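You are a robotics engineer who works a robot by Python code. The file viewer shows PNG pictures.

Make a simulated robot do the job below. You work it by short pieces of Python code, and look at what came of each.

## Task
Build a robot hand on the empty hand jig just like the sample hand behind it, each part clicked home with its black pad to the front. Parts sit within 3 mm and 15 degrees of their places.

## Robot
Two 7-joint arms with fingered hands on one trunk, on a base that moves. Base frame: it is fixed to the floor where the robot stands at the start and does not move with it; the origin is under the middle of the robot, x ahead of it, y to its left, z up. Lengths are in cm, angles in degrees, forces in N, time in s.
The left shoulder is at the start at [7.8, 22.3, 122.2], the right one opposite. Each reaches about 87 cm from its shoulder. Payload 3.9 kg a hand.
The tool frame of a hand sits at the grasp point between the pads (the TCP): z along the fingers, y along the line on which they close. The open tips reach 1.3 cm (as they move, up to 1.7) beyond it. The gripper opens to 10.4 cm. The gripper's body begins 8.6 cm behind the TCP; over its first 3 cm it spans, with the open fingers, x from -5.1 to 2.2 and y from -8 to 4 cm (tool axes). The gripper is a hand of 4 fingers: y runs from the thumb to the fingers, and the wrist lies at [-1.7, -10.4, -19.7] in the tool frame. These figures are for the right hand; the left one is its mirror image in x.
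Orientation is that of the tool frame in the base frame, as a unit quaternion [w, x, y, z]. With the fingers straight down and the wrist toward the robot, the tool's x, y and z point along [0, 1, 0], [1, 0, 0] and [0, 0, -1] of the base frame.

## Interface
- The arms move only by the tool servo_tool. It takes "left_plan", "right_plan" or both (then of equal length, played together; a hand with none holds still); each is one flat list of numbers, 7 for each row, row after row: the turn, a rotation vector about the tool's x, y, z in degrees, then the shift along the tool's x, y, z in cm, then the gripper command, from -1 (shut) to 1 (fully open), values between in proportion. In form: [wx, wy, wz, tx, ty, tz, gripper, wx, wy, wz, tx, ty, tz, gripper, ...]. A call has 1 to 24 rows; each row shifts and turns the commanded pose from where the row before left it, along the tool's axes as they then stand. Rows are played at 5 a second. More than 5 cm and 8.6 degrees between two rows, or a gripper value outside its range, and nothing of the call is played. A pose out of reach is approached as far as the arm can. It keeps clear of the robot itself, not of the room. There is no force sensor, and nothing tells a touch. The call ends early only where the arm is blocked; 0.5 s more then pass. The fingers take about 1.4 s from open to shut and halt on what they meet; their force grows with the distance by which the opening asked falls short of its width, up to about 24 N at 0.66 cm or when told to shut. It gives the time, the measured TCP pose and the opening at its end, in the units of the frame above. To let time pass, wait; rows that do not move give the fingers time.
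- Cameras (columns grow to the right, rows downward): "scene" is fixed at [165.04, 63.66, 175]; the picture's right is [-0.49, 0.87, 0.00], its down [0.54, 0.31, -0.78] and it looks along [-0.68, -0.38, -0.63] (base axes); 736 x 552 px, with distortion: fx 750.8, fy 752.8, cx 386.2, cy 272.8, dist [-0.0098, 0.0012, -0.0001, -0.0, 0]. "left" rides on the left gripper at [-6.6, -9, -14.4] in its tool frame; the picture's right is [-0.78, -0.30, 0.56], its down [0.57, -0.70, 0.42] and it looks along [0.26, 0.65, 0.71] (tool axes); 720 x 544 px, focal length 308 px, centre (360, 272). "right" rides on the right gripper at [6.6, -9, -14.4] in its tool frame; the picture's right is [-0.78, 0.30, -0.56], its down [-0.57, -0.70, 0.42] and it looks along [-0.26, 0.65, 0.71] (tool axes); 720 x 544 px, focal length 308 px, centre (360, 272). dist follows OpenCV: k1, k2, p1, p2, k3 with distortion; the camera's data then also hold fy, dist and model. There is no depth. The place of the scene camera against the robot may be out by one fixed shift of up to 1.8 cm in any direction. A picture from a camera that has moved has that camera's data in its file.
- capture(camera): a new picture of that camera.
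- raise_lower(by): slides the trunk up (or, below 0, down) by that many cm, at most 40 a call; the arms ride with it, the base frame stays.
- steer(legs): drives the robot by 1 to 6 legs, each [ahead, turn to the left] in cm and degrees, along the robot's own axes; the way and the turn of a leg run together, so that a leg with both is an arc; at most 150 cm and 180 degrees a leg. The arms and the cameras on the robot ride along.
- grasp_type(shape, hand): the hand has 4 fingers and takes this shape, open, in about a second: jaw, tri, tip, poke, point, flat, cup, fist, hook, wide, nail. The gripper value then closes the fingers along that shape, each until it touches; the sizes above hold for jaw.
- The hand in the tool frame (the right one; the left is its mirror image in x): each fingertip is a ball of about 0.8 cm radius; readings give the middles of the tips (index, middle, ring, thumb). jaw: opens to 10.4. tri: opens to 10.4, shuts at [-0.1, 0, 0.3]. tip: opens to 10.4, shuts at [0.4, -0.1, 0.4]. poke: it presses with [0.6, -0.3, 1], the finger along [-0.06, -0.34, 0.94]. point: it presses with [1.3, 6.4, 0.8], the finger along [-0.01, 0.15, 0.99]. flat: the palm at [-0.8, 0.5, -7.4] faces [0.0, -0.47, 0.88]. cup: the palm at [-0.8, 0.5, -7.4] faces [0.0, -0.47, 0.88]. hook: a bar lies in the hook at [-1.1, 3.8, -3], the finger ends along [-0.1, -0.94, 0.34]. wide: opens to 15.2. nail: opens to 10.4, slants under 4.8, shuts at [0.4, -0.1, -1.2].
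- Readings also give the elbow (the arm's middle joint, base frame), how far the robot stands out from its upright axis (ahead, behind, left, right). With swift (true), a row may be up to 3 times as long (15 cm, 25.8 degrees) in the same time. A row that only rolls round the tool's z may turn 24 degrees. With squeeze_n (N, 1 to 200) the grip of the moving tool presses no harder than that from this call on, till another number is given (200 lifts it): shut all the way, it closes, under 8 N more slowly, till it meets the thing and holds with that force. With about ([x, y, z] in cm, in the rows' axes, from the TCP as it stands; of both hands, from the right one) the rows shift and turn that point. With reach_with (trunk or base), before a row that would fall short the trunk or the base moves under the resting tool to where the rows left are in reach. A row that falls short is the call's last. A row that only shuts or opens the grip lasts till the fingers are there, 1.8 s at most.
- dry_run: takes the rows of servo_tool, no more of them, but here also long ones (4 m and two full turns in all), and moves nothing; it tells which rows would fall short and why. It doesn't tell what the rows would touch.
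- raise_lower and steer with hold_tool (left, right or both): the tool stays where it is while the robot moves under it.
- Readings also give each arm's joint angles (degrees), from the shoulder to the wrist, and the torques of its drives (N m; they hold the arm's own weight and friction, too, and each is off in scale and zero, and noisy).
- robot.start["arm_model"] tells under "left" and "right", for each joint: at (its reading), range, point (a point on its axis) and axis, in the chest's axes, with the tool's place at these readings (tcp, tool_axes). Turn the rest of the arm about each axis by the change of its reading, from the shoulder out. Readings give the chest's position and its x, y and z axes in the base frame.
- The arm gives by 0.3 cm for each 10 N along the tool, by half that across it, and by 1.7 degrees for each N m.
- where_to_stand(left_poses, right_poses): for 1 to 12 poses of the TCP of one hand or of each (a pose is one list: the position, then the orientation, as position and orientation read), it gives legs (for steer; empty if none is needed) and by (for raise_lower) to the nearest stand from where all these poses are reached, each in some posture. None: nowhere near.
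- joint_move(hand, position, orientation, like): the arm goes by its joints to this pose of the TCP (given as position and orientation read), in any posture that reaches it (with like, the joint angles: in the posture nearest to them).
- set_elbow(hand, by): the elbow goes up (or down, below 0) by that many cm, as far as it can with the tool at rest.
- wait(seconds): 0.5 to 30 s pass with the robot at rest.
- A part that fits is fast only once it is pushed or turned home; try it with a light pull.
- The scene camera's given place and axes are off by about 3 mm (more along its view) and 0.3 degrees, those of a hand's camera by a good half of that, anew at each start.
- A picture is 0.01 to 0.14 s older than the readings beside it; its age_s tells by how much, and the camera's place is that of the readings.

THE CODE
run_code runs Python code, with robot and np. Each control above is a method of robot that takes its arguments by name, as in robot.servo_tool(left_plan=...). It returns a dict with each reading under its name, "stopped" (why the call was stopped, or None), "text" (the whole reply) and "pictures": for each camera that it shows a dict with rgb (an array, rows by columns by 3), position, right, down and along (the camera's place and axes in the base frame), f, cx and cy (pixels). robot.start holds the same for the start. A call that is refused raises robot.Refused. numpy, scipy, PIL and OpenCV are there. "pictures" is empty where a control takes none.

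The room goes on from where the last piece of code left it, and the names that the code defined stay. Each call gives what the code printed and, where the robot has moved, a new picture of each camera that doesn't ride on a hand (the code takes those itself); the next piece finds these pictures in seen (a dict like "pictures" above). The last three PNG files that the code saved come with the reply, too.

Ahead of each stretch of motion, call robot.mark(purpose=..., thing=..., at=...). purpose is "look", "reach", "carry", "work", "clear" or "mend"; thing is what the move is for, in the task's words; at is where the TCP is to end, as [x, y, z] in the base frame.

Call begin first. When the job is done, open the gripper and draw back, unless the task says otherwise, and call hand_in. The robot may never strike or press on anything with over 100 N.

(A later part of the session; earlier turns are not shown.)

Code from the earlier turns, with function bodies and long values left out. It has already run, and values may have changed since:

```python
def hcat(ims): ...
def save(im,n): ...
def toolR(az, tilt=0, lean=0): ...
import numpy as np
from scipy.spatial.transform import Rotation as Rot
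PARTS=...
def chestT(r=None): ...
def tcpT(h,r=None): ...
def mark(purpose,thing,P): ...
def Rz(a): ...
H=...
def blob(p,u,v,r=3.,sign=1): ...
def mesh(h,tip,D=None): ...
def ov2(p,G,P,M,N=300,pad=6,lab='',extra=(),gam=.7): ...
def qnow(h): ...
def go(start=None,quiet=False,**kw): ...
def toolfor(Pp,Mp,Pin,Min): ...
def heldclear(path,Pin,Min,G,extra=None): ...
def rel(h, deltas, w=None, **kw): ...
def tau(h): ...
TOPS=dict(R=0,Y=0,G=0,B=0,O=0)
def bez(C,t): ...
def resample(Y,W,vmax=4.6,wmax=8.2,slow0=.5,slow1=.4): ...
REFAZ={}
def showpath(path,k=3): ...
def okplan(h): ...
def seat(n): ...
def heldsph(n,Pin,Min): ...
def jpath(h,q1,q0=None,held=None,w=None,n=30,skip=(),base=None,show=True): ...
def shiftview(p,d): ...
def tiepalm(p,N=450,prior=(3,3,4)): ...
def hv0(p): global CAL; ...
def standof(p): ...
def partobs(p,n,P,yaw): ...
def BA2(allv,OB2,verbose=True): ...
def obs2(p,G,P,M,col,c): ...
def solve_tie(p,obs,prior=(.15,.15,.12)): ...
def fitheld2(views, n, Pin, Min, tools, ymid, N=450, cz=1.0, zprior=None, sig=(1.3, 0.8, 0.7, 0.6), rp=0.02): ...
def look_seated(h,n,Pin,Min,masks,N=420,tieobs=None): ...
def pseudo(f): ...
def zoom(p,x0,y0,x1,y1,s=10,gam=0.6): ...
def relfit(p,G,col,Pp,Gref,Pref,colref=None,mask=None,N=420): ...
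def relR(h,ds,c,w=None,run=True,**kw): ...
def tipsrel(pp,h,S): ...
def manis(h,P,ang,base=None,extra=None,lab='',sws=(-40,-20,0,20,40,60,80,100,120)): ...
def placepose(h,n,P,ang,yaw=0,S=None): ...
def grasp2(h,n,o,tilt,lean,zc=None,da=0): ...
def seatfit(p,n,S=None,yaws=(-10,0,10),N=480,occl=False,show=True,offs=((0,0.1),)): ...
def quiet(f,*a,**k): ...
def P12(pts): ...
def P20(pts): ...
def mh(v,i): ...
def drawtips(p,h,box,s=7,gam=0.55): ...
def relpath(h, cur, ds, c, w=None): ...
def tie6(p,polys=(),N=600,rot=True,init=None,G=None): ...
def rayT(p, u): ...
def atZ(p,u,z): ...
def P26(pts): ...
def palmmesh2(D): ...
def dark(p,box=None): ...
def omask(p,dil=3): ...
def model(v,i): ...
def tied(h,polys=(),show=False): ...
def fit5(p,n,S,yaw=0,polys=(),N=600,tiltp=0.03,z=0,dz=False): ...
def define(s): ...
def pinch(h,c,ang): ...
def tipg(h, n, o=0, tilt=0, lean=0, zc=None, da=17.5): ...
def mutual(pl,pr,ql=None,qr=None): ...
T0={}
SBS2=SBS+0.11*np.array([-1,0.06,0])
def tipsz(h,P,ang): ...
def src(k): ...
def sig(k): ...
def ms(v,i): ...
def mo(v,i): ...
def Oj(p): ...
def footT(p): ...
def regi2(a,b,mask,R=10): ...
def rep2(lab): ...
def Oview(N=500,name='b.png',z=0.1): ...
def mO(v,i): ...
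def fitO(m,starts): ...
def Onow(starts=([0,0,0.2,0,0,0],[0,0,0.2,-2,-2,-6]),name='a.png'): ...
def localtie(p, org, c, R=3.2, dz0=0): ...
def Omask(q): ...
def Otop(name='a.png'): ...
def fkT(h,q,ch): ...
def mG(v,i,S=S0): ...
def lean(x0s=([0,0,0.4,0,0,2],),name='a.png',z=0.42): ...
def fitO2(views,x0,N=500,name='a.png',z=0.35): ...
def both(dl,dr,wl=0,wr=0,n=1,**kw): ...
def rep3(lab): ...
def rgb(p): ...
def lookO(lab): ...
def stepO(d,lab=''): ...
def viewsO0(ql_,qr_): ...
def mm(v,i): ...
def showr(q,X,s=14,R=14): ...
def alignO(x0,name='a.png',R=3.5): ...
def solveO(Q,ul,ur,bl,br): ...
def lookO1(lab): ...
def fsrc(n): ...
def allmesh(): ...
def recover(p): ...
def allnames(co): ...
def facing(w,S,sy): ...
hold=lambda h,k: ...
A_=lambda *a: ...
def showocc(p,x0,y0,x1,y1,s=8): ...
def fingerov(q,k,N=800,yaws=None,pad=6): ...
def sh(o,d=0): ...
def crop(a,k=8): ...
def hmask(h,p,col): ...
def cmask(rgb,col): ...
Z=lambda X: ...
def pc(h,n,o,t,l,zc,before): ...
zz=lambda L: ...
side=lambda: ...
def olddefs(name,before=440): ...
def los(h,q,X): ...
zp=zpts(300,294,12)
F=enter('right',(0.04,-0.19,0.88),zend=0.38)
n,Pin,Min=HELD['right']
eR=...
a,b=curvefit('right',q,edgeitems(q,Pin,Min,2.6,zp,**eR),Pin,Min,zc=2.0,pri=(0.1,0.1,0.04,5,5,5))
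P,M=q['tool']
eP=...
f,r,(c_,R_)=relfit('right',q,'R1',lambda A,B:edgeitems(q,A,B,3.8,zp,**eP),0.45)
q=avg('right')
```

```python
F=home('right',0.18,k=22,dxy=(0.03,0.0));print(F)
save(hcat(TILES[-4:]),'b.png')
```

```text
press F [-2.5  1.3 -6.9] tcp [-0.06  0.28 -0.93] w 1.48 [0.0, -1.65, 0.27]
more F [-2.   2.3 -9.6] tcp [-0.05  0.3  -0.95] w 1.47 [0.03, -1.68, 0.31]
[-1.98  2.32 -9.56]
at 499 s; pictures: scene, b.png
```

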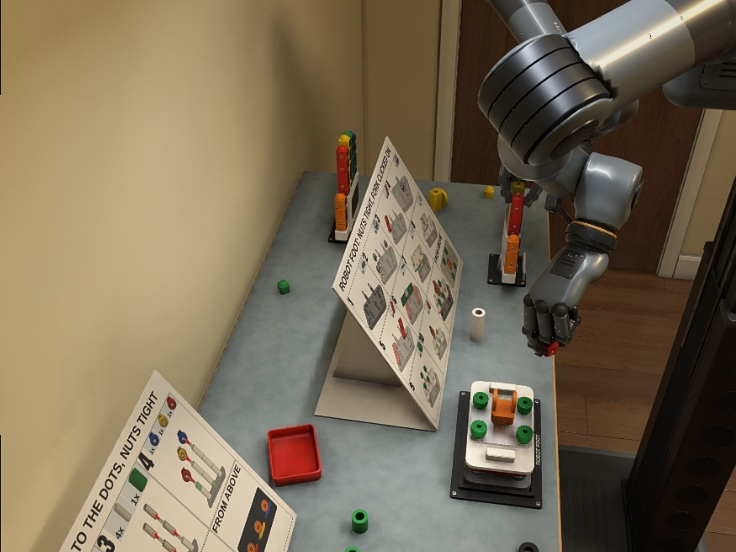

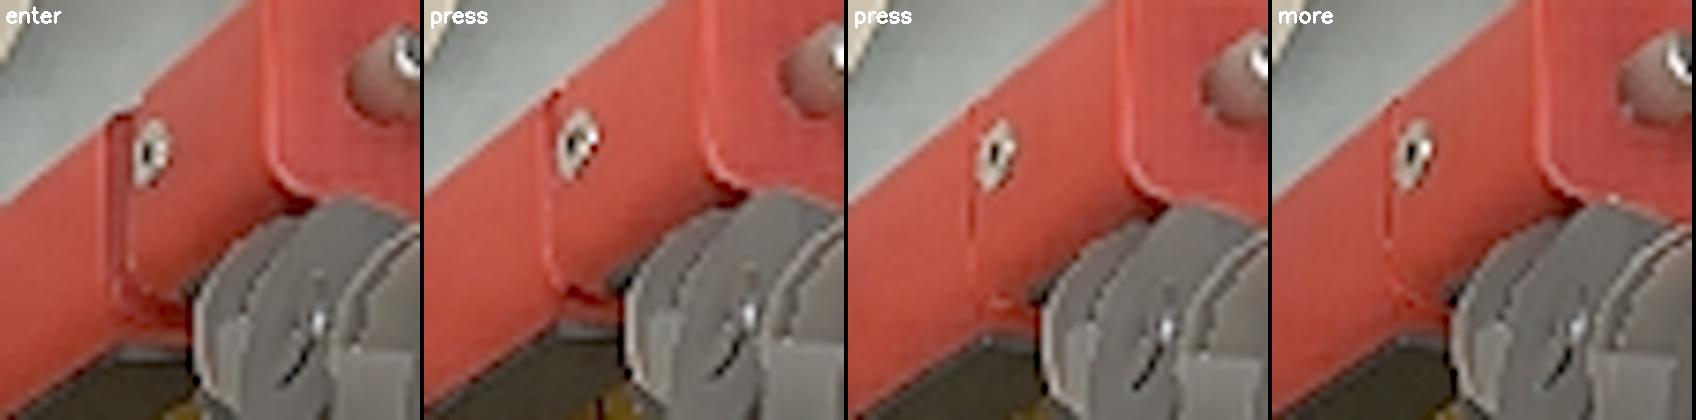

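```python
qa=avg('right');mark('clear',label('R2'),tcpT('right')[0]+[0,0,4])
rel('right',[(0,0,0.22,0),(0,0,0.24,3.3)]);seam('right','R2','open')
BUILT['R2']=(seat('R2'),0.);TOPS['R']+=H['R2'];HELD.pop('right')
q=avg('right');save(hcat([zoom(qa,290,300,380,380,s=9,gam=0.6),zoom(q,290,300,380,380,s=9,gam=0.6)]),'a.png')
S=BUILT['R2'][0];print('rise: rivet',studdz(bare(qa),bare(q),S+[0,1,0.6],[BUILT['R1'][0]+[0,1,0.6]],r=0.4),'top',studdz(bare(qa),bare(q),S+[0,0,2.95],[BUILT['R1'][0]+[0,1,0.6]],r=0.5))
```

```text
open F [-0.   0.1  0.1] tcp [ 0.    0.28 -1.13] w 3.27 [-0.02, -2.49, 0.22]
rise: rivet (0.14, -0.04) top (0.15, -0.05)
at 501 s; pictures: scene, a.png
```

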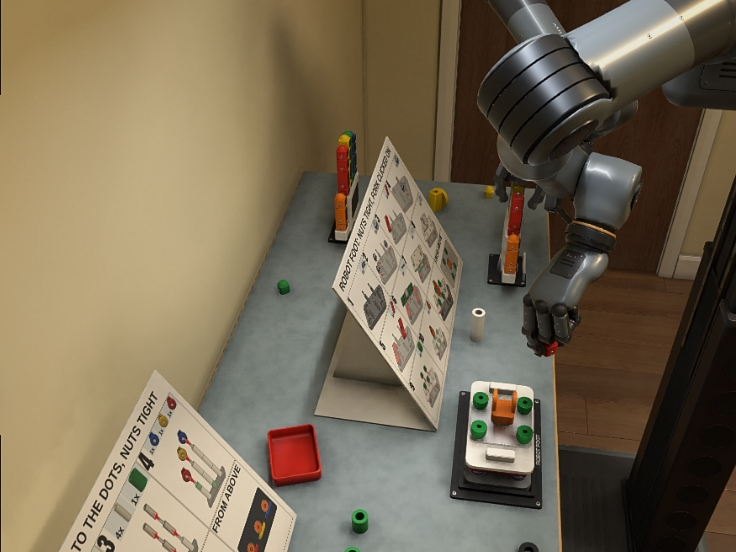

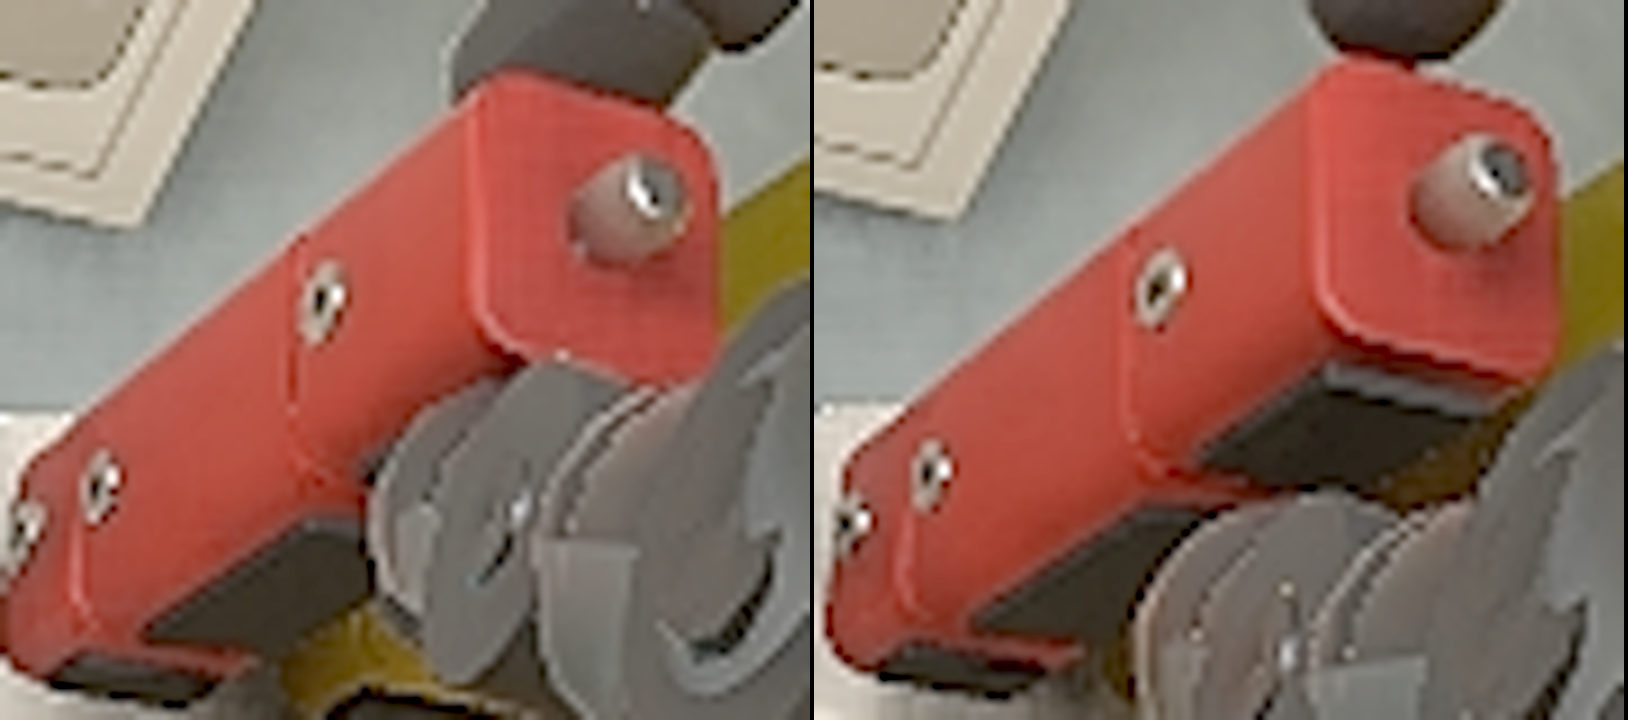

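```python
define('''
def blob(q,u,R=5):
    # middle of a grey rivet on a coloured face
    x,y=int(round(u[0])),int(round(u[1]));w=q['rgb'][y-R:y+R+1,x-R:x+R+1].astype(float);sat=(w.max(2)-w.min(2))/(w.max(2)+15);bg=np.median(np.r_[sat[0],sat[-1],sat[:,0],sat[:,-1]])
    m=np.clip((bg-sat)/bg-0.15,0,1);gy,gx=np.mgrid[-R:R+1,-R:R+1];m*=np.hypot(gx,gy)<=R;return np.array([x+(m*gx).sum()/m.sum(),y+(m*gy).sum()/m.sum()])
''')
zp=zpts(290,300,9)
for p,us in ((qa,[(100,487),(324,300),(646,192)]),(q,[(118,475),(347,288),(686,172)])):
    X=[BUILT['R1'][0]+[0,0.97,0.6],BUILT['R2'][0]+[0,0.97,0.6],BUILT['R2'][0]+[0,0,3.24]];U=pixT(p,np.array(X));m=np.array(zp(us));m[0]=blob(p,m[0]);m[1]=blob(p,m[1]);dz=pixT(p,X[1]+[0,0,1])[0]-U[1]
    d=(m[1]-m[0])-(U[1]-U[0]);d2=(m[2]-m[0])-(U[2]-U[0]);print(d.round(2),'gap',(d@dz/(dz@dz)).round(2),'| stud',(d2@dz/(dz@dz)).round(2),'offset',(m[0]-U[0]).round(1))
```

```text
[ 0.02 -1.43] gap 0.09 | stud -0.01 offset [1.1 0.9]
[ 0.65 -1.7 ] gap 0.16 | stud 0.18 offset [2.2 0.4]
at 501 s; pictures: none, as the robot has not moved
```

```python
define('''
def rivgaps(p,names,sy=1,fixed=(),lab='',R=4):
    # camera from the rivets of the parts in fixed and the jig's screw; then each rivet's rise over its place
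    X={n:BUILT[n][0]+Rz(BUILT[n][1])@np.array([0,0.97*sy,0.6 if n[1]!='3' else 0.58]) for n in list(fixed)+list(names)};U={}
    for n in X:
        u=pixT(p,X[n])[0];u=blob(p,u+(np.mean([U[k]-pixT(p,X[k])[0] for k in U],0) if U else 0),R+1);U[n]=blob(p,u,R)
    obs=[(n,X[n],U[n],0.3) for n in fixed]+[(k,Xs,u,0.3) for k,Xs,u in screws(p,np.zeros(p['rgb'].shape[:2])) if k=='jfl']
    q_,x,sd,res=solve6(p,obs,p['tool'][0]);out={}
    for n in names:
        e=pixT(q_,X[n])[0];dz=pixT(q_,X[n]+[0,0,1])[0]-e;d=U[n]-e;out[n]=(round(float(d@dz/(dz@dz)),2),round(float(d@[dz[1],-dz[0]]/(dz@dz)),2))
    print(lab,x[:3].round(2),x[3:].round(1),res,out);return q_,U
''')
print({n:BUILT[n][1] for n in BUILT})
for p in (qa,q): q_,U=rivgaps(p,['R2'],fixed=['R1','O3','O1'])
im=upright(q_,BUILT['R2'][0],half=(3,4),k=110);save(hcat([im,ov2(bare(q_),*stack('R'),np.eye(3),N=880,pad=6,gam=0.6)]),'a.png')
```

```text
{'O0': 5.0, 'R0': -1.5, 'Y0': -3.0, 'B0': 1.0, 'G0': 0.9, 'O1': 2.0, 'O3': 0.0, 'R1': 2.5, 'Y1': 3.0, 'G1': 0.5, 'B1': 0.0, 'B2': -1.5, 'G2': 0.0, 'Y2': 0.0, 'B3': 0.0, 'R2': 0.0}
 [ 0.12 -0.06 -0.35] [ 0.1 -0.   0.4] {'R1': [0.0, -0.4], 'O3': [-0.2, 0.1], 'O1': [2.8, 1.8], 'jfl': [-0.3, -0.2]} {'R2': (-0.04, 0.04)}
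 [ 0.09  0.03 -0.35] [-0.1 -0.   0. ] {'R1': [-0.0, -0.0], 'O3': [-0.2, -0.2], 'O1': [3.0, 1.8], 'jfl': [-0.1, -0.1]} {'R2': (0.04, 0.08)}
at 501 s; pictures: a.png
```

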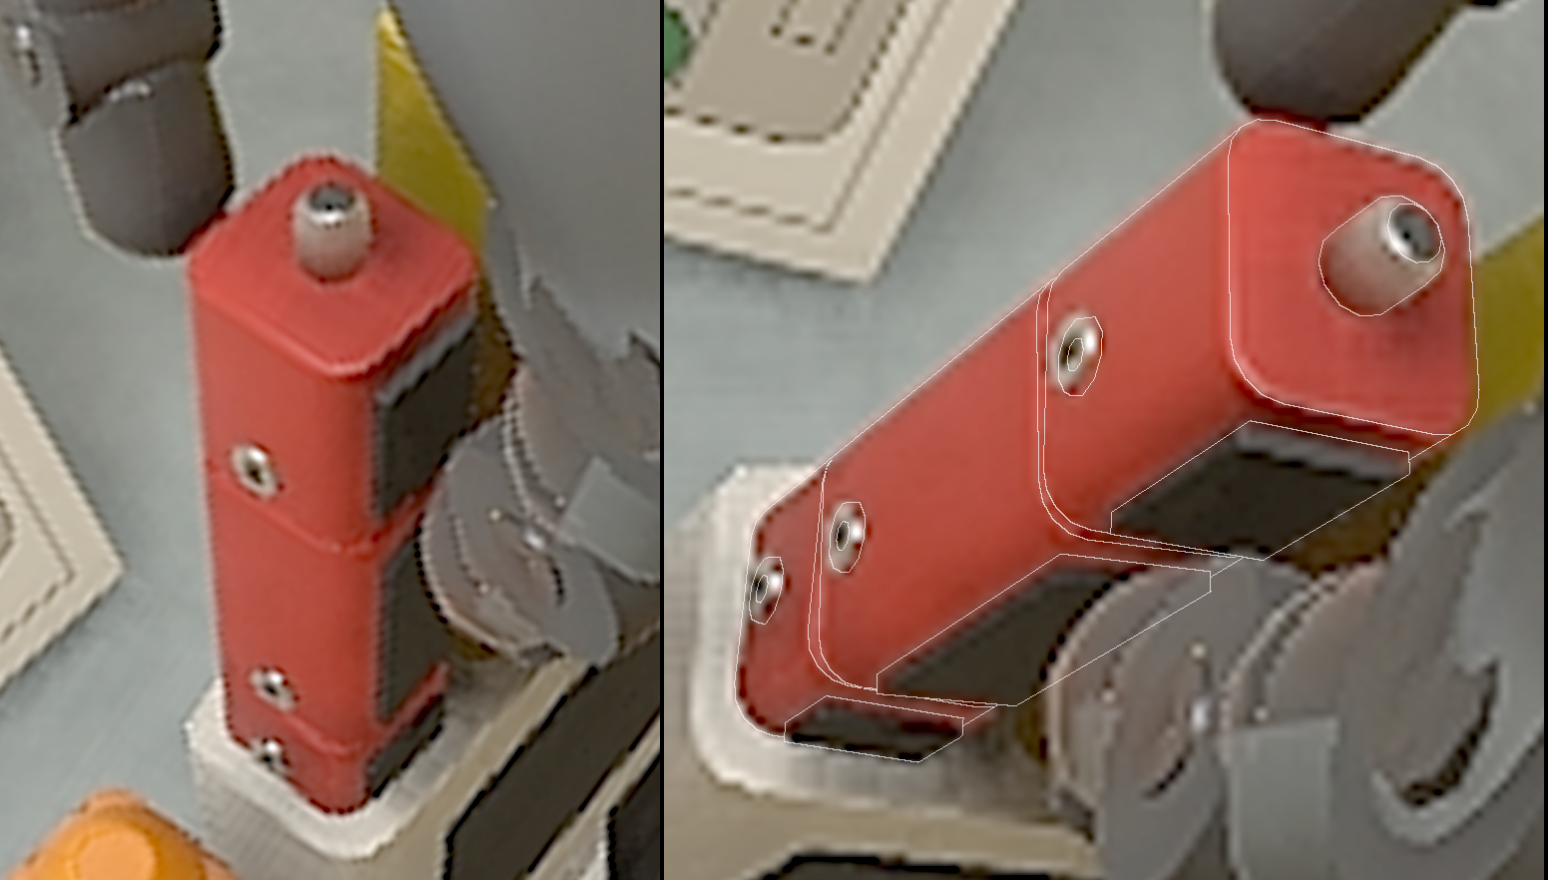

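```python
H['Y3']=1.83;H['G3']=1.7;REFAZ.update(left=52,right=-21)
gY=tipg('right','Y3',0,-4,0,1.2);print(gY)
pR=leave('right',3.4,(gY[0]+[0,0,4],gY[1]),3.3,oth=False,skip=('Y3',),swt=100,gens=10,N=160);showpath(pR,2);print(rowclr('right',pR,key=None,skip=('Y3',)))
simcheck('right',qnow('right'),pR+[(gY[0],toolR(*gY[1]),3.1)],chestT(),(*tcpT('right'),3.3),skip=('Y3',))
q=avg('left');n,Pin,Min=HELD['left'];P,M=q['tool'];save(ov2(bare(q),mesh(H[n],True),P+M@Pin,M@Min,N=700,pad=10,gam=0.6),'a.png');placeclr('left',19)
pL=carryplan('left',hover=3.6,azref=19,oth=False,swt=112,gens=8)
Pt,Mt=toolfor(seat(n),Rz(180),Pin,Min);simcheck('left',qnow('left'),pL+[(Pt+[0,0,2],Mt,0),(Pt,Mt,0)],chestT(),(*tcpT('left'),2.),skip=('R3',),held=HELD['left']);print(heldclear(pL,Pin,Min,mesh(H[n],True)))
for k in (4,6,8): mutual(*pad2([(*tcpT('left'),0)]*k+pL,pR))
```

```text
(array([12.45,  4.33, 86.53]), array([-108.93,   -3.78,    1.3 ]))
plan right 13 rows cost 25.4 {'err': 0.01, 'arm': 2.9, 'hand': 0.17, 'handmin': 1.64, 'comfort': 16.0, 'sw': 132.0, 'len': 38.0} [  58.   52. -118.   85. -118.   70.   -4.]
(8,34,105|-21,-3,3) > (8,34,108|-25,-3,3) > (11,32,108|-39,-4,2) > (14,28,106|-54,-5,1) > (15,22,102|-70,-5,2) > (14,15,97|-85,-4,2) > (13,8,93|-100,-4,2) > (12,4,91|-109,-4,1)
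[0.1, 1.1, 2.0, 1.9, 1.7, 1.7, 1.9, 2.8, 3.0, 3.4, 3.4, 4.2, 5.1, 5.9, 7.1]
 right 16 rows err 0.01 comfort 15.0 end [  54.   46. -117.   75. -118.   67.   -6.] sw 133.0 arm {'table': 3.1, 'built': 2.9, 'self': 3.4} hand {'table': 0.19, 'built': 0.04} held 
left R3 [  8.1  34.7 106. ] [16.8 -2.7 13.1] [0.29, 0.7]
plan left 11 rows cost 18.6 {'err': 0.01, 'arm': 2.5, 'hand': 1.72, 'handmin': 2.72, 'comfort': 9.0, 'sw': 101.0, 'len': 41.0} [  87.    1. -102.  101. -121.  103.  -44.]
   from [52. -3. 12.] to [17. -3. 13.]
(5,69,105|53,0,12) > (9,63,108|53,9,14) > (12,55,111|46,12,16) > (12,46,113|35,10,16) > (10,38,112|23,2,15) > (8,35,110|17,-3,13)
 left 13 rows err 0.01 comfort 10.0 end [  84.   -2. -106.   97. -124.  100.  -44.] sw 101.0 arm {'built': 3.6, 'self': 2.5} hand {'built': 0.29} held {'built': 0.0}
{'built': 2.7}
arms apart: min 2.9 at row 8 end 12.5
arms apart: min 6.9 at row 3 end 12.5
arms apart: min 6.9 at row 3 end 12.5
at 501 s; pictures: a.png
```

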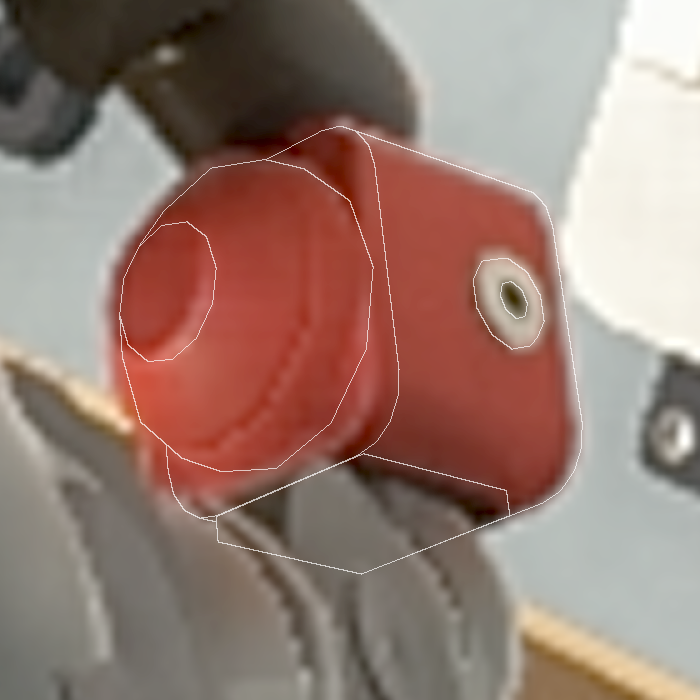

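```python
a_,b_=pad2([(*tcpT('left'),0)]*7+pL,pR);d=mutual(a_,b_)
if d.min()>5.5 and dry2(left=a_,right=b_):
    mark('carry',label('R3'),pL[-1][0]);go(left=a_,right=b_);REFAZ.update(left=17,right=-109)
    cur=locate('left',use=());q=avg('left');save(zoom(q,332,298,422,378,s=12,gam=0.6),'c.png')
    p,v,t=see('right','Y3');print(v.round(2),PARTS['Y3']);save(hcat(list(t)),'b.png')
```

```text
arms apart: min 6.9 at row 3 end 12.5
dry: every row is in reach |  | 
left P[  8.39  34.98 109.73] ang[16.7 -3.  12.8] w1.31 sw104 q[  90.    0. -103.  101. -119.  100.  -42.] zc148.7 {'self': 2.6} err[0.28 0.25 0.08] [-0.2 -0.4 -0.2]
right P[12.42  4.23 90.37] ang[-108.7   -3.8    1.2] w3.27 sw133 q[  59.   51. -119.   84. -118.   70.   -5.] zc148.7 {} err[-0.03 -0.1  -0.16] [0.1 0.1 0.2]
tie [-0.04  0.15  0.13] [ 0.1 -0.   0.1] sd [0.06 0.04 0.12] {'jfl': [-0.7, 0.3], 'jfr': [0.3, -0.3], 'O3': [-0.2, -0.4], 'Y2': [0.6, 0.1], 'G2': [-0.3, 0.2], 'B3': [-0.1, -0.1]} tool [  8.31  35.14 109.74]
 foot [0.21 0.41 3.69] rot [-0.1 -0.5 -0. ]
Y3 [ 12.84   4.37 -88.35   1.83] dev 0.0 41.7
[ 12.84   4.37 -88.35   1.83   0.    -0.  ] (np.float64(12.826807295120231), np.float64(4.392759006042236), np.float64(-89.97458040691916), 86.2)
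at 505 s; pictures: scene, a.png, c.png, b.png
```

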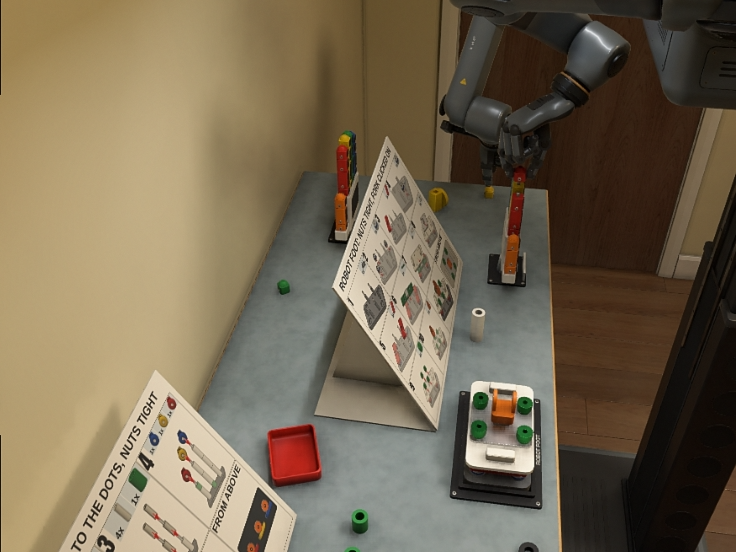

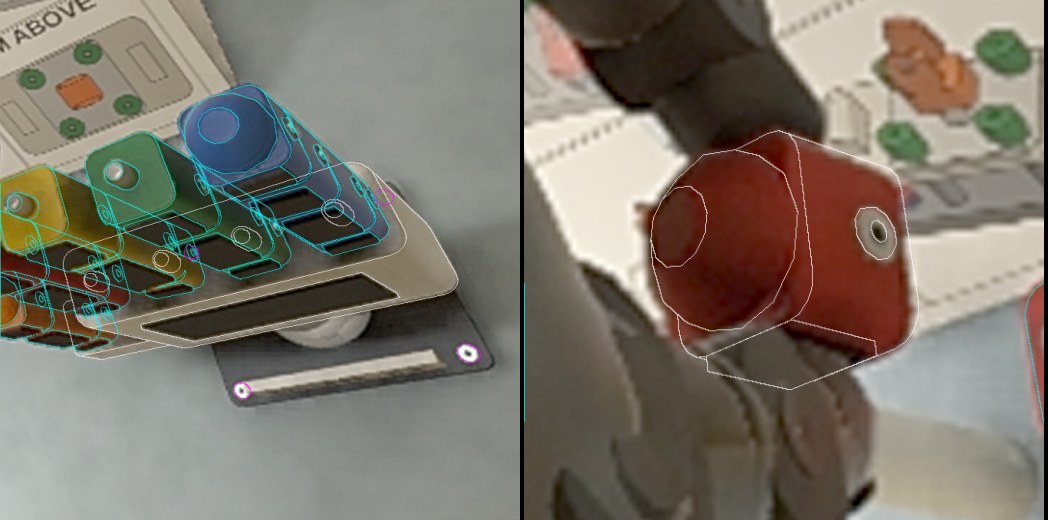

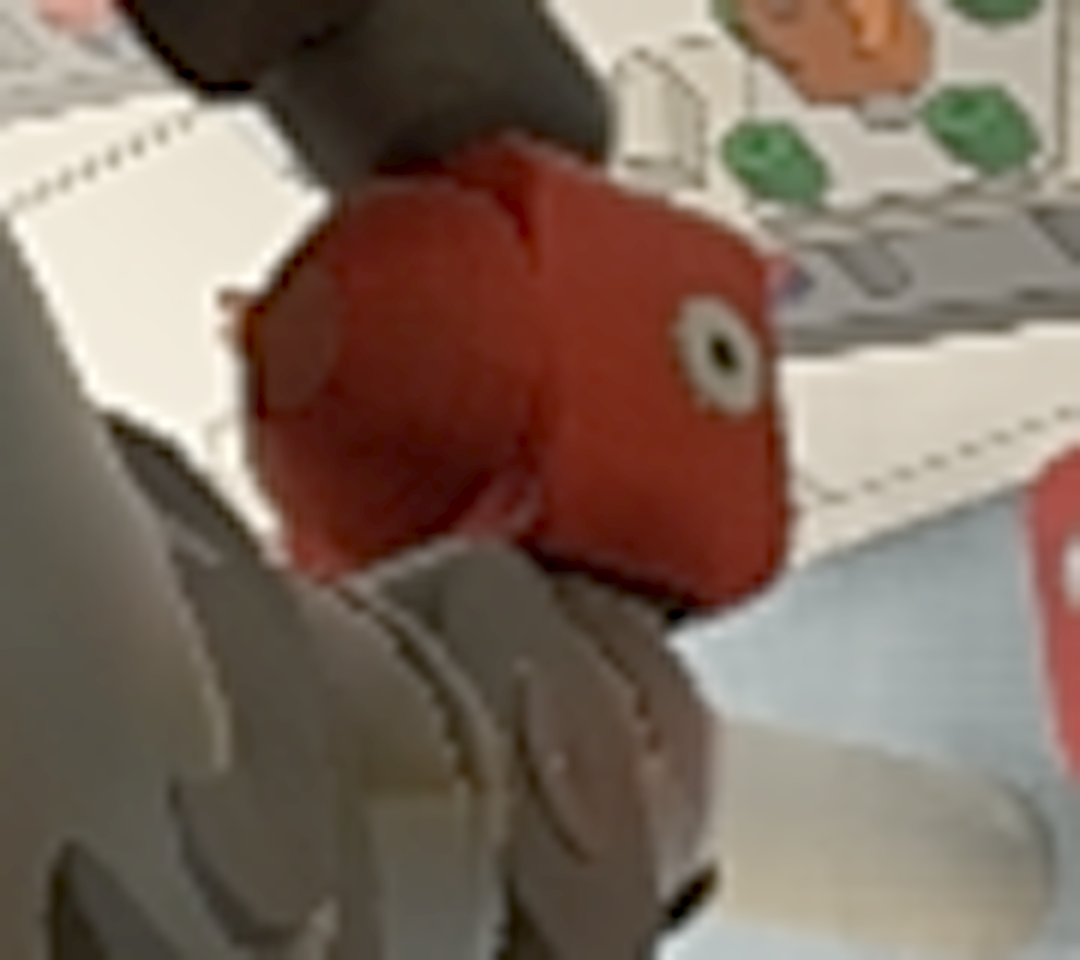

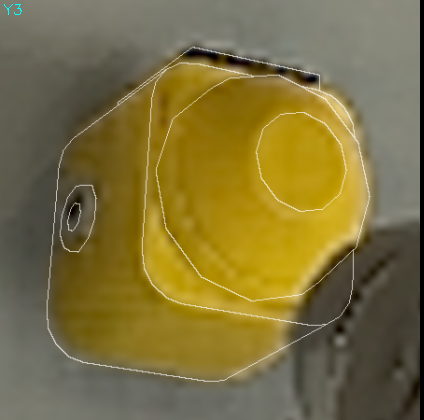

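```python
n,Pin,Min=HELD['left'];zp=zpts(332,298,12);P,M=q['tool']
eL=dict(dome=[(300,262),(340,320),(325,380),(285,413),(255,360),(265,300)],base=[(530,260),(535,400),(490,480),(480,195)],bright=[(537,190),(545,330),(548,450),(530,520)],topsil=[(455,150),(510,132),(285,545),(305,578)],vert=[(590,165),(660,195),(730,222)],bottom=[(768,270),(780,400),(790,510),(780,565),(735,605)],rivet=(718,355))
a,b=curvefit('left',q,edgeitems(q,Pin,Min,H[n],zp,**eL),Pin,Min,pri=(0.15,0.15,0.08,6,6,10));inhand('left','R3',a,b,Pin,Min);HELD['left']=('R3',a,b);REFPIC['left']=(q,a,b)
save(ov2(bare(q),mesh(H[n],True),P+M@a,M@b,N=700,pad=10,gam=0.6),'c.png');placeclr('left',19)
cur=locate('left',use=());k=scenecheck('left',cur,refs=('R','O'),apply=False)
```

```text
curvefit d [-0.06 -0.12 -0.06] [ 1.2 -1.5 -2.8] sd [0.03 0.05 0.05 0.75 0.81 1.63] rms px 0.52
 in hand: shift [0.07 0.06 0.08] turn [ 1.2 -1.5 -2.8] tips in part [[-1.35, -0.21, 1.16], [1.96, 0.13, 1.27]]
left R3 [  8.   34.6 106.1] [20.  -4.5 13.7] [0.26, 0.74]
tie [-0.04  0.15  0.13] [ 0.1 -0.   0.1] sd [0.06 0.04 0.13] {'jfl': [-1.2, 0.3], 'jfr': [0.4, -0.3], 'O3': [-0.2, -0.4], 'Y2': [0.6, 0.1], 'G2': [-0.2, 0.2], 'B3': [-0.1, -0.1]} tool [  8.31  35.14 109.74]
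 foot [0.25 0.51 3.63] rot [-1.3  1.  -2.8]
scene ties [[-0.07, -0.23], [-0.0, -0.18]] part [0.14 0.12] -> along ray -0.16 [-0.06 -0.1   0.11] left over [ 0.09 -0.03]
at 505 s; pictures: c.png, a.png, b.png
```

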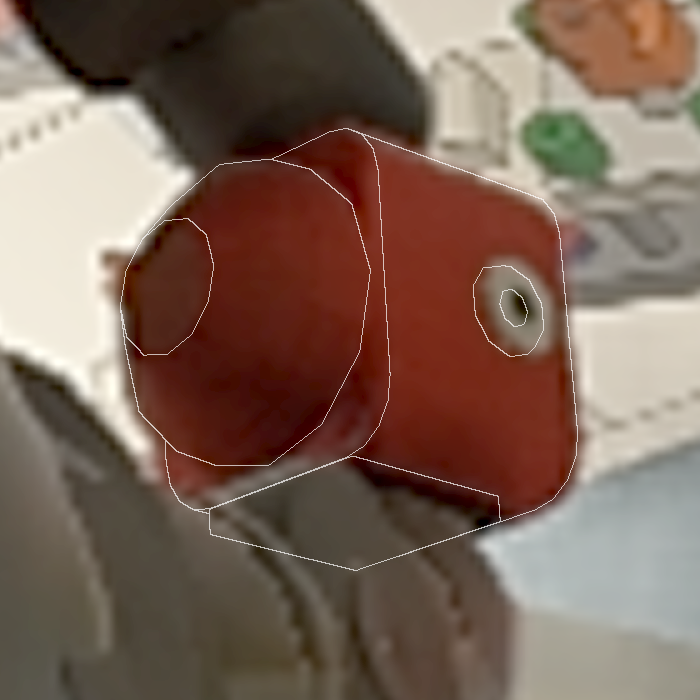

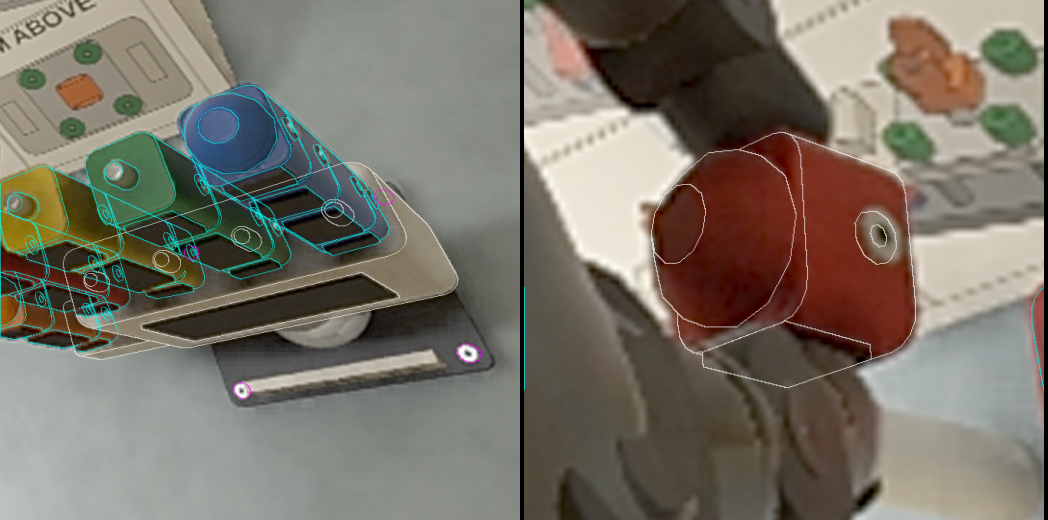

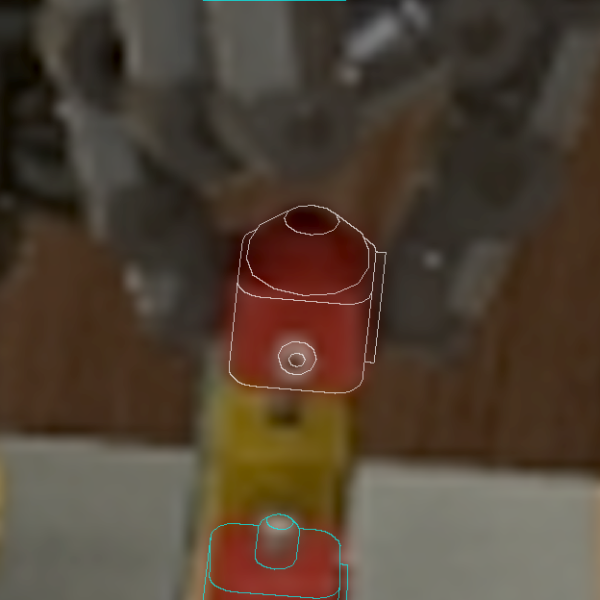

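```python
jobs={'right':('Y3',0,-4,0,1.2)};paths,start,gs=down2(jobs)
pL=overpath('left',cur,z=0.95,k=len(paths['right']))
simcheck('left',qnow('left'),pL,chestT(),(*cur,2.),skip=('R3',),held=HELD['left'])
go(start={'left':cur,**start},left=pL,right=paths['right'],quiet=True)
cur=locate('left',use=(0,1),name='b.png');q=avg('left');save(zoom(q,340,296,430,376,s=12,gam=0.6),'c.png')
out=check2(jobs)
```

```text
Y3 [ 12.84   4.37 -88.39   1.83] dev 0.0 39.5
 right 4 rows err 0.0 comfort 28.0 end [  54.   46. -118.   75. -119.   67.   -6.] sw 134.0 arm {'table': 3.1} hand {'table': 0.19} held 
 left 4 rows err 0.0 comfort 14.0 end [  87.   -5. -106.   95. -119.  101.  -41.] sw 104.0 arm {'built': 4.3, 'self': 3.2} hand {'built': 0.92} held {'built': 0.8}
track R3 [[-0.1, -0.2], [0.8, -0.9]] -> [-0.04 -0.01 -0.  ] [-2.1 -0.3 -0. ] foot moved [-0.03 -0.05 -0.  ]
tie [0.01 0.16 0.03] [-0.2 -0.1  0.1] sd [0.05 0.05 0.09] {'jfl': [-0.1, -0.0], 'jfr': [0.1, -0.0], 'O3': [-0.6, -0.2], 'Y2': [0.4, 0.2], 'G2': [-0.1, 0.0], 'B3': [-0.2, -0.1]} tool [  7.89  34.34 107.04]
 foot [-0.09 -0.2   0.93] rot [ 2.   0.3 -0.1]
Y3 [ 12.86   4.32 -85.78   1.83] dev 0.0 37.3
right grip error in tool [-0.02  0.1   0.11] T [-0.05 -0.09 -0.1 ] yaw 2.6
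at 506 s; pictures: scene, b.png, c.png, a.png
```

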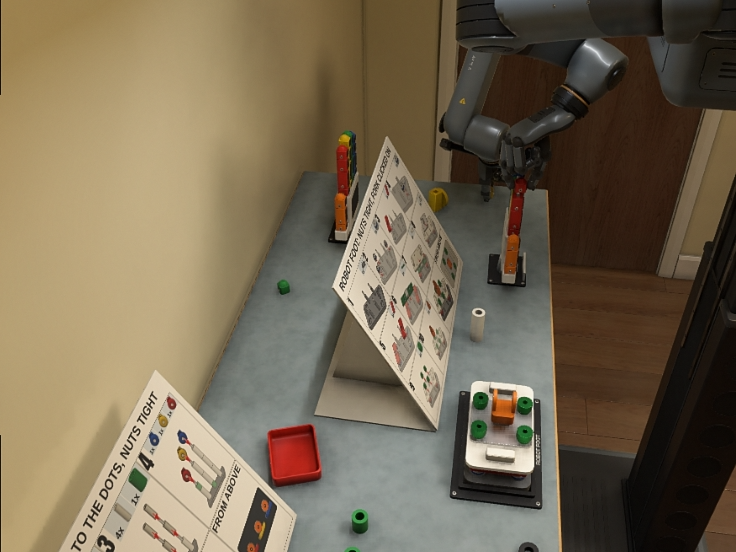

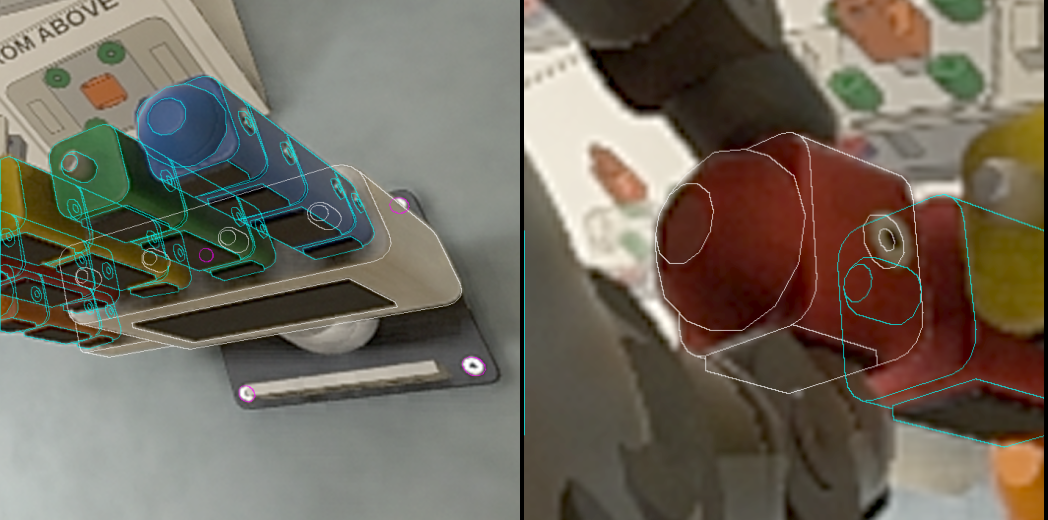

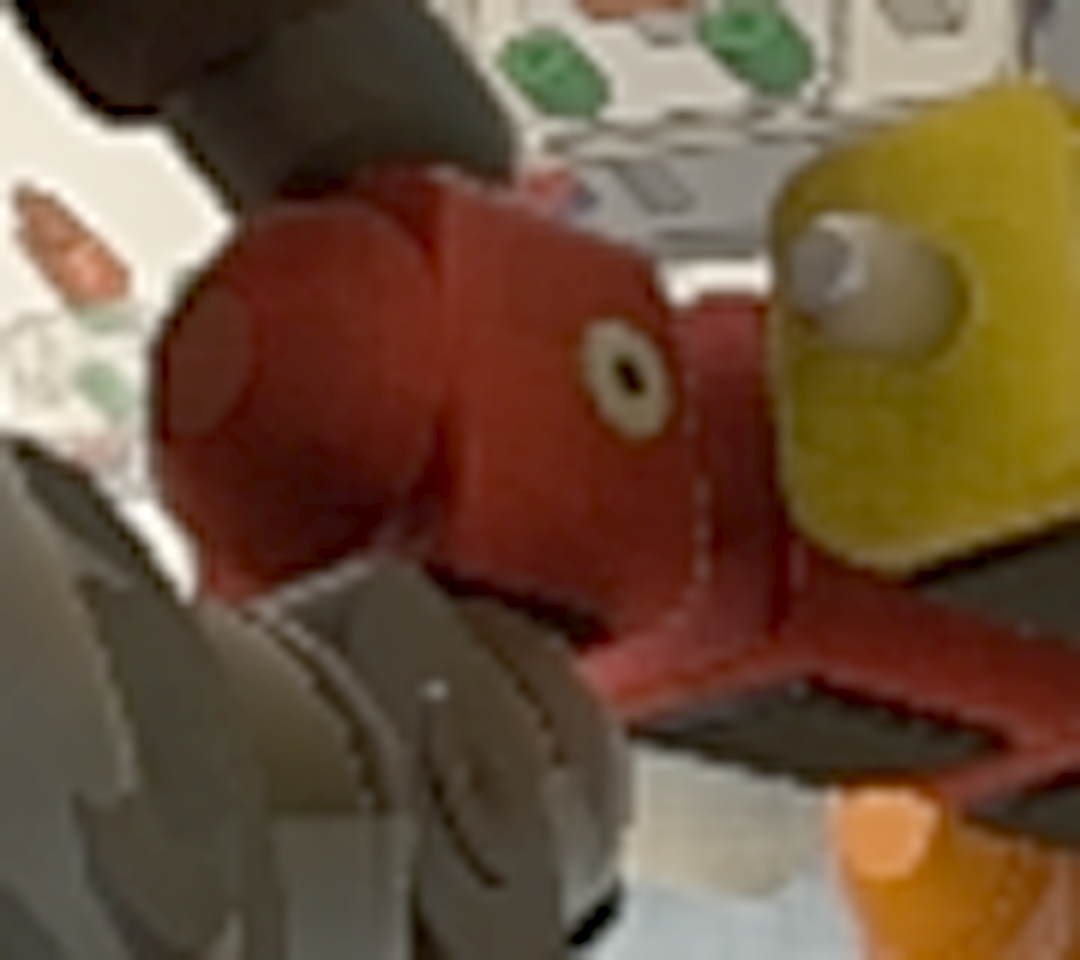

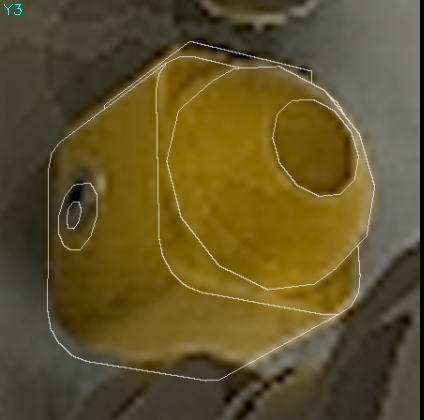

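```python
_,Pin,Min=REFPIC['left'];n='R3';zp=zpts(340,296,12);P,M=q['tool']
eL=dict(dome=[(215,286),(252,340),(235,405),(195,433),(165,385),(180,318)],base=[(438,290),(440,420),(400,500),(385,215)],bright=[(445,215),(452,350),(458,470)],topsil=[(365,175),(415,160),(197,565),(215,600)],vert=[(520,205),(580,232),(630,247)],bottom=[(668,290),(690,420),(703,530),(690,600),(650,628)],rivet=(627,378))
a,b=curvefit('left',q,edgeitems(q,Pin,Min,H[n],zp,**eL),Pin,Min,pri=(0.05,0.05,0.03,2,2,3));inhand('left','R3',a,b,Pin,Min);HELD['left']=('R3',a,b);REFPIC['left']=(q,a,b)
eP=dict(bright=[(798,565),(780,640),(700,675),(640,700)],topsil=[(720,292),(750,293)])
f,r,(c_,R_)=relfit('left',q,'R2',lambda A,B:edgeitems(q,A,B,2.6,zp,**eP)+[(nearpt(q,A,B,[[0.96,0.58,2.2],[0.96,-0.58,2.2]],zp([(810,675)])[0]),zp([(810,675)]))],0.93)
save(ov2(bare(q),mesh(H[n],True),P+M@a,M@b,N=800,pad=25,gam=0.6,extra=[(mesh(2.6),c_,R_,(0,255,255))]),'c.png')
cur=locate('left',use=())
s=capavg();save(upright(shiftview(s,-SBS2),seat('R3')+[0,0,0.3],half=(3,3.5),k=120),'b.png')
```

```text
curvefit d [ 0.02  0.   -0.03] [ 0.3 -1.3  3. ] sd [0.02 0.02 0.02 0.69 0.75 1.39] rms px 0.55
 in hand: shift [-0.   -0.05  0.02] turn [ 0.3 -1.3  3. ] tips in part [[-1.38, -0.14, 1.21], [1.95, 0.03, 1.25]]
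curvefit d [0.12 0.26 0.02] [0.1 0.1 0.6] sd [0.06 0.12 0.15 0.69 0.68 1.46] rms px 0.21
foot against the top [-0.06 -0.16  0.85] | at z [(0.83, [-0.05, -0.14]), (0.93, [-0.1, -0.23]), (1.03, [-0.15, -0.32])]
tie [0.   0.15 0.05] [-0.1 -0.1  0.1] sd [0.05 0.05 0.1 ] {'jfl': [-0.3, 0.1], 'jfr': [0.3, -0.2], 'O3': [-0.4, -0.4], 'Y2': [0.5, 0.2], 'G2': [-0.1, 0.1], 'B3': [-0.2, -0.1]} tool [  7.88  34.33 107.06]
 foot [-0.18 -0.27  0.93] rot [-0.3  1.3  3. ]
at 506 s; pictures: c.png, a.png, b.png
```

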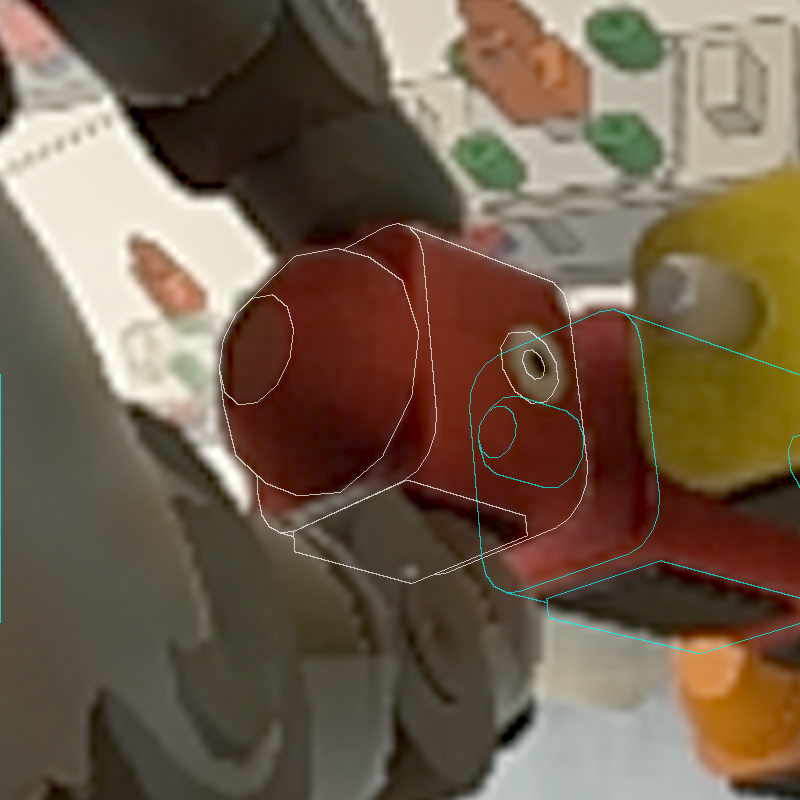

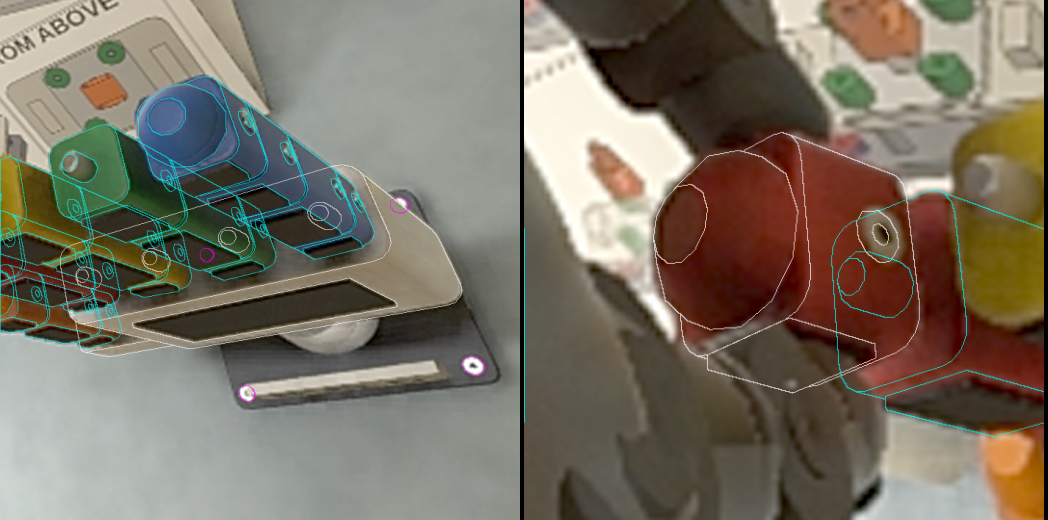

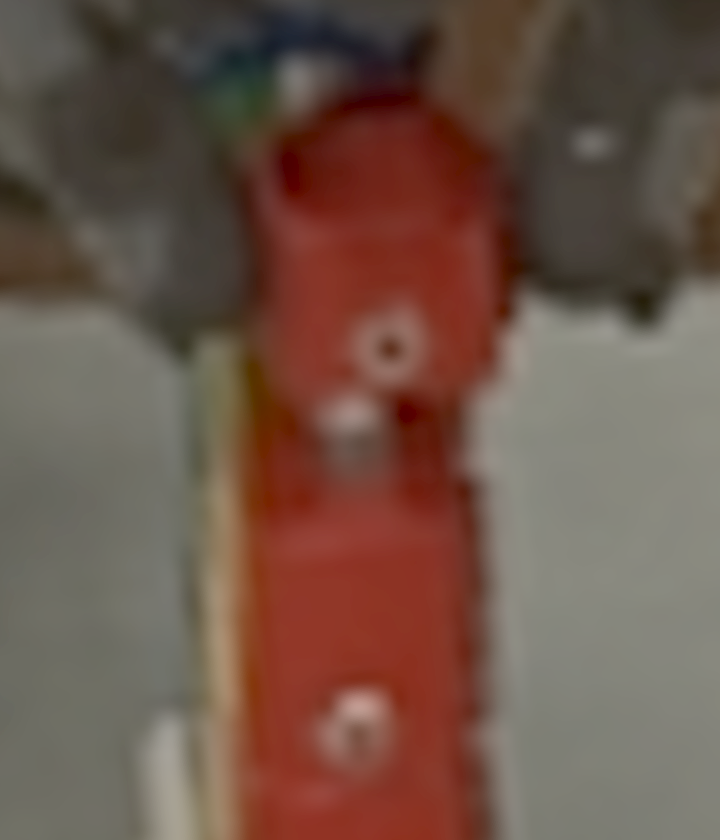

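```python
define('''
def sceneup(X,half=(2.2,3.0),k=120): return upright(shiftview(capavg(),-SBS2),X,half=half,k=k)
''')
T0['left']=tau('left');PZ['left']=tcpT('left')[0];TILES.clear();mark('carry',label('R3'),PZ['left']+[0.2,0.3,-1.0])
rel('left',[(0.14,0.19,-0.08),(0.18,0.24,-0.2),(0.18,0.24,-0.4),(0.18,0.24,-0.55)]);seam('left','R3','enter')
q=avg('left');save(hcat([zoom(q,340,296,430,376,s=10,gam=0.6),sceneup(seat('R3')+[0,0,0.3])]),'c.png');cur=locate('left',use=(0,))
```

```text
enter F [-0.7 -0.3 -2. ] tcp [ 0.23  0.38 -0.43] w 1.34 [0.01, -1.61, 0.32]
track R3 [[-0.6, -0.4]] -> [-0.02 -0.03  0.01] [0.4 0.1 0.5] foot moved [-0.02 -0.02  0.01]
tie [-0.02  0.11 -0.  ] [-0.1 -0.1  0.2] sd [0.05 0.04 0.09] {'jfl': [-0.3, 0.2], 'jfr': [0.2, -0.2], 'O3': [-0.4, -0.4], 'Y2': [0.5, 0.2], 'G2': [-0.1, 0.1], 'B3': [-0.2, -0.2]} tool [  8.12  34.7  106.55]
 foot [0.08 0.12 0.42] rot [-0.8  1.2  3.5]
at 507 s; pictures: scene, c.png, a.png
```

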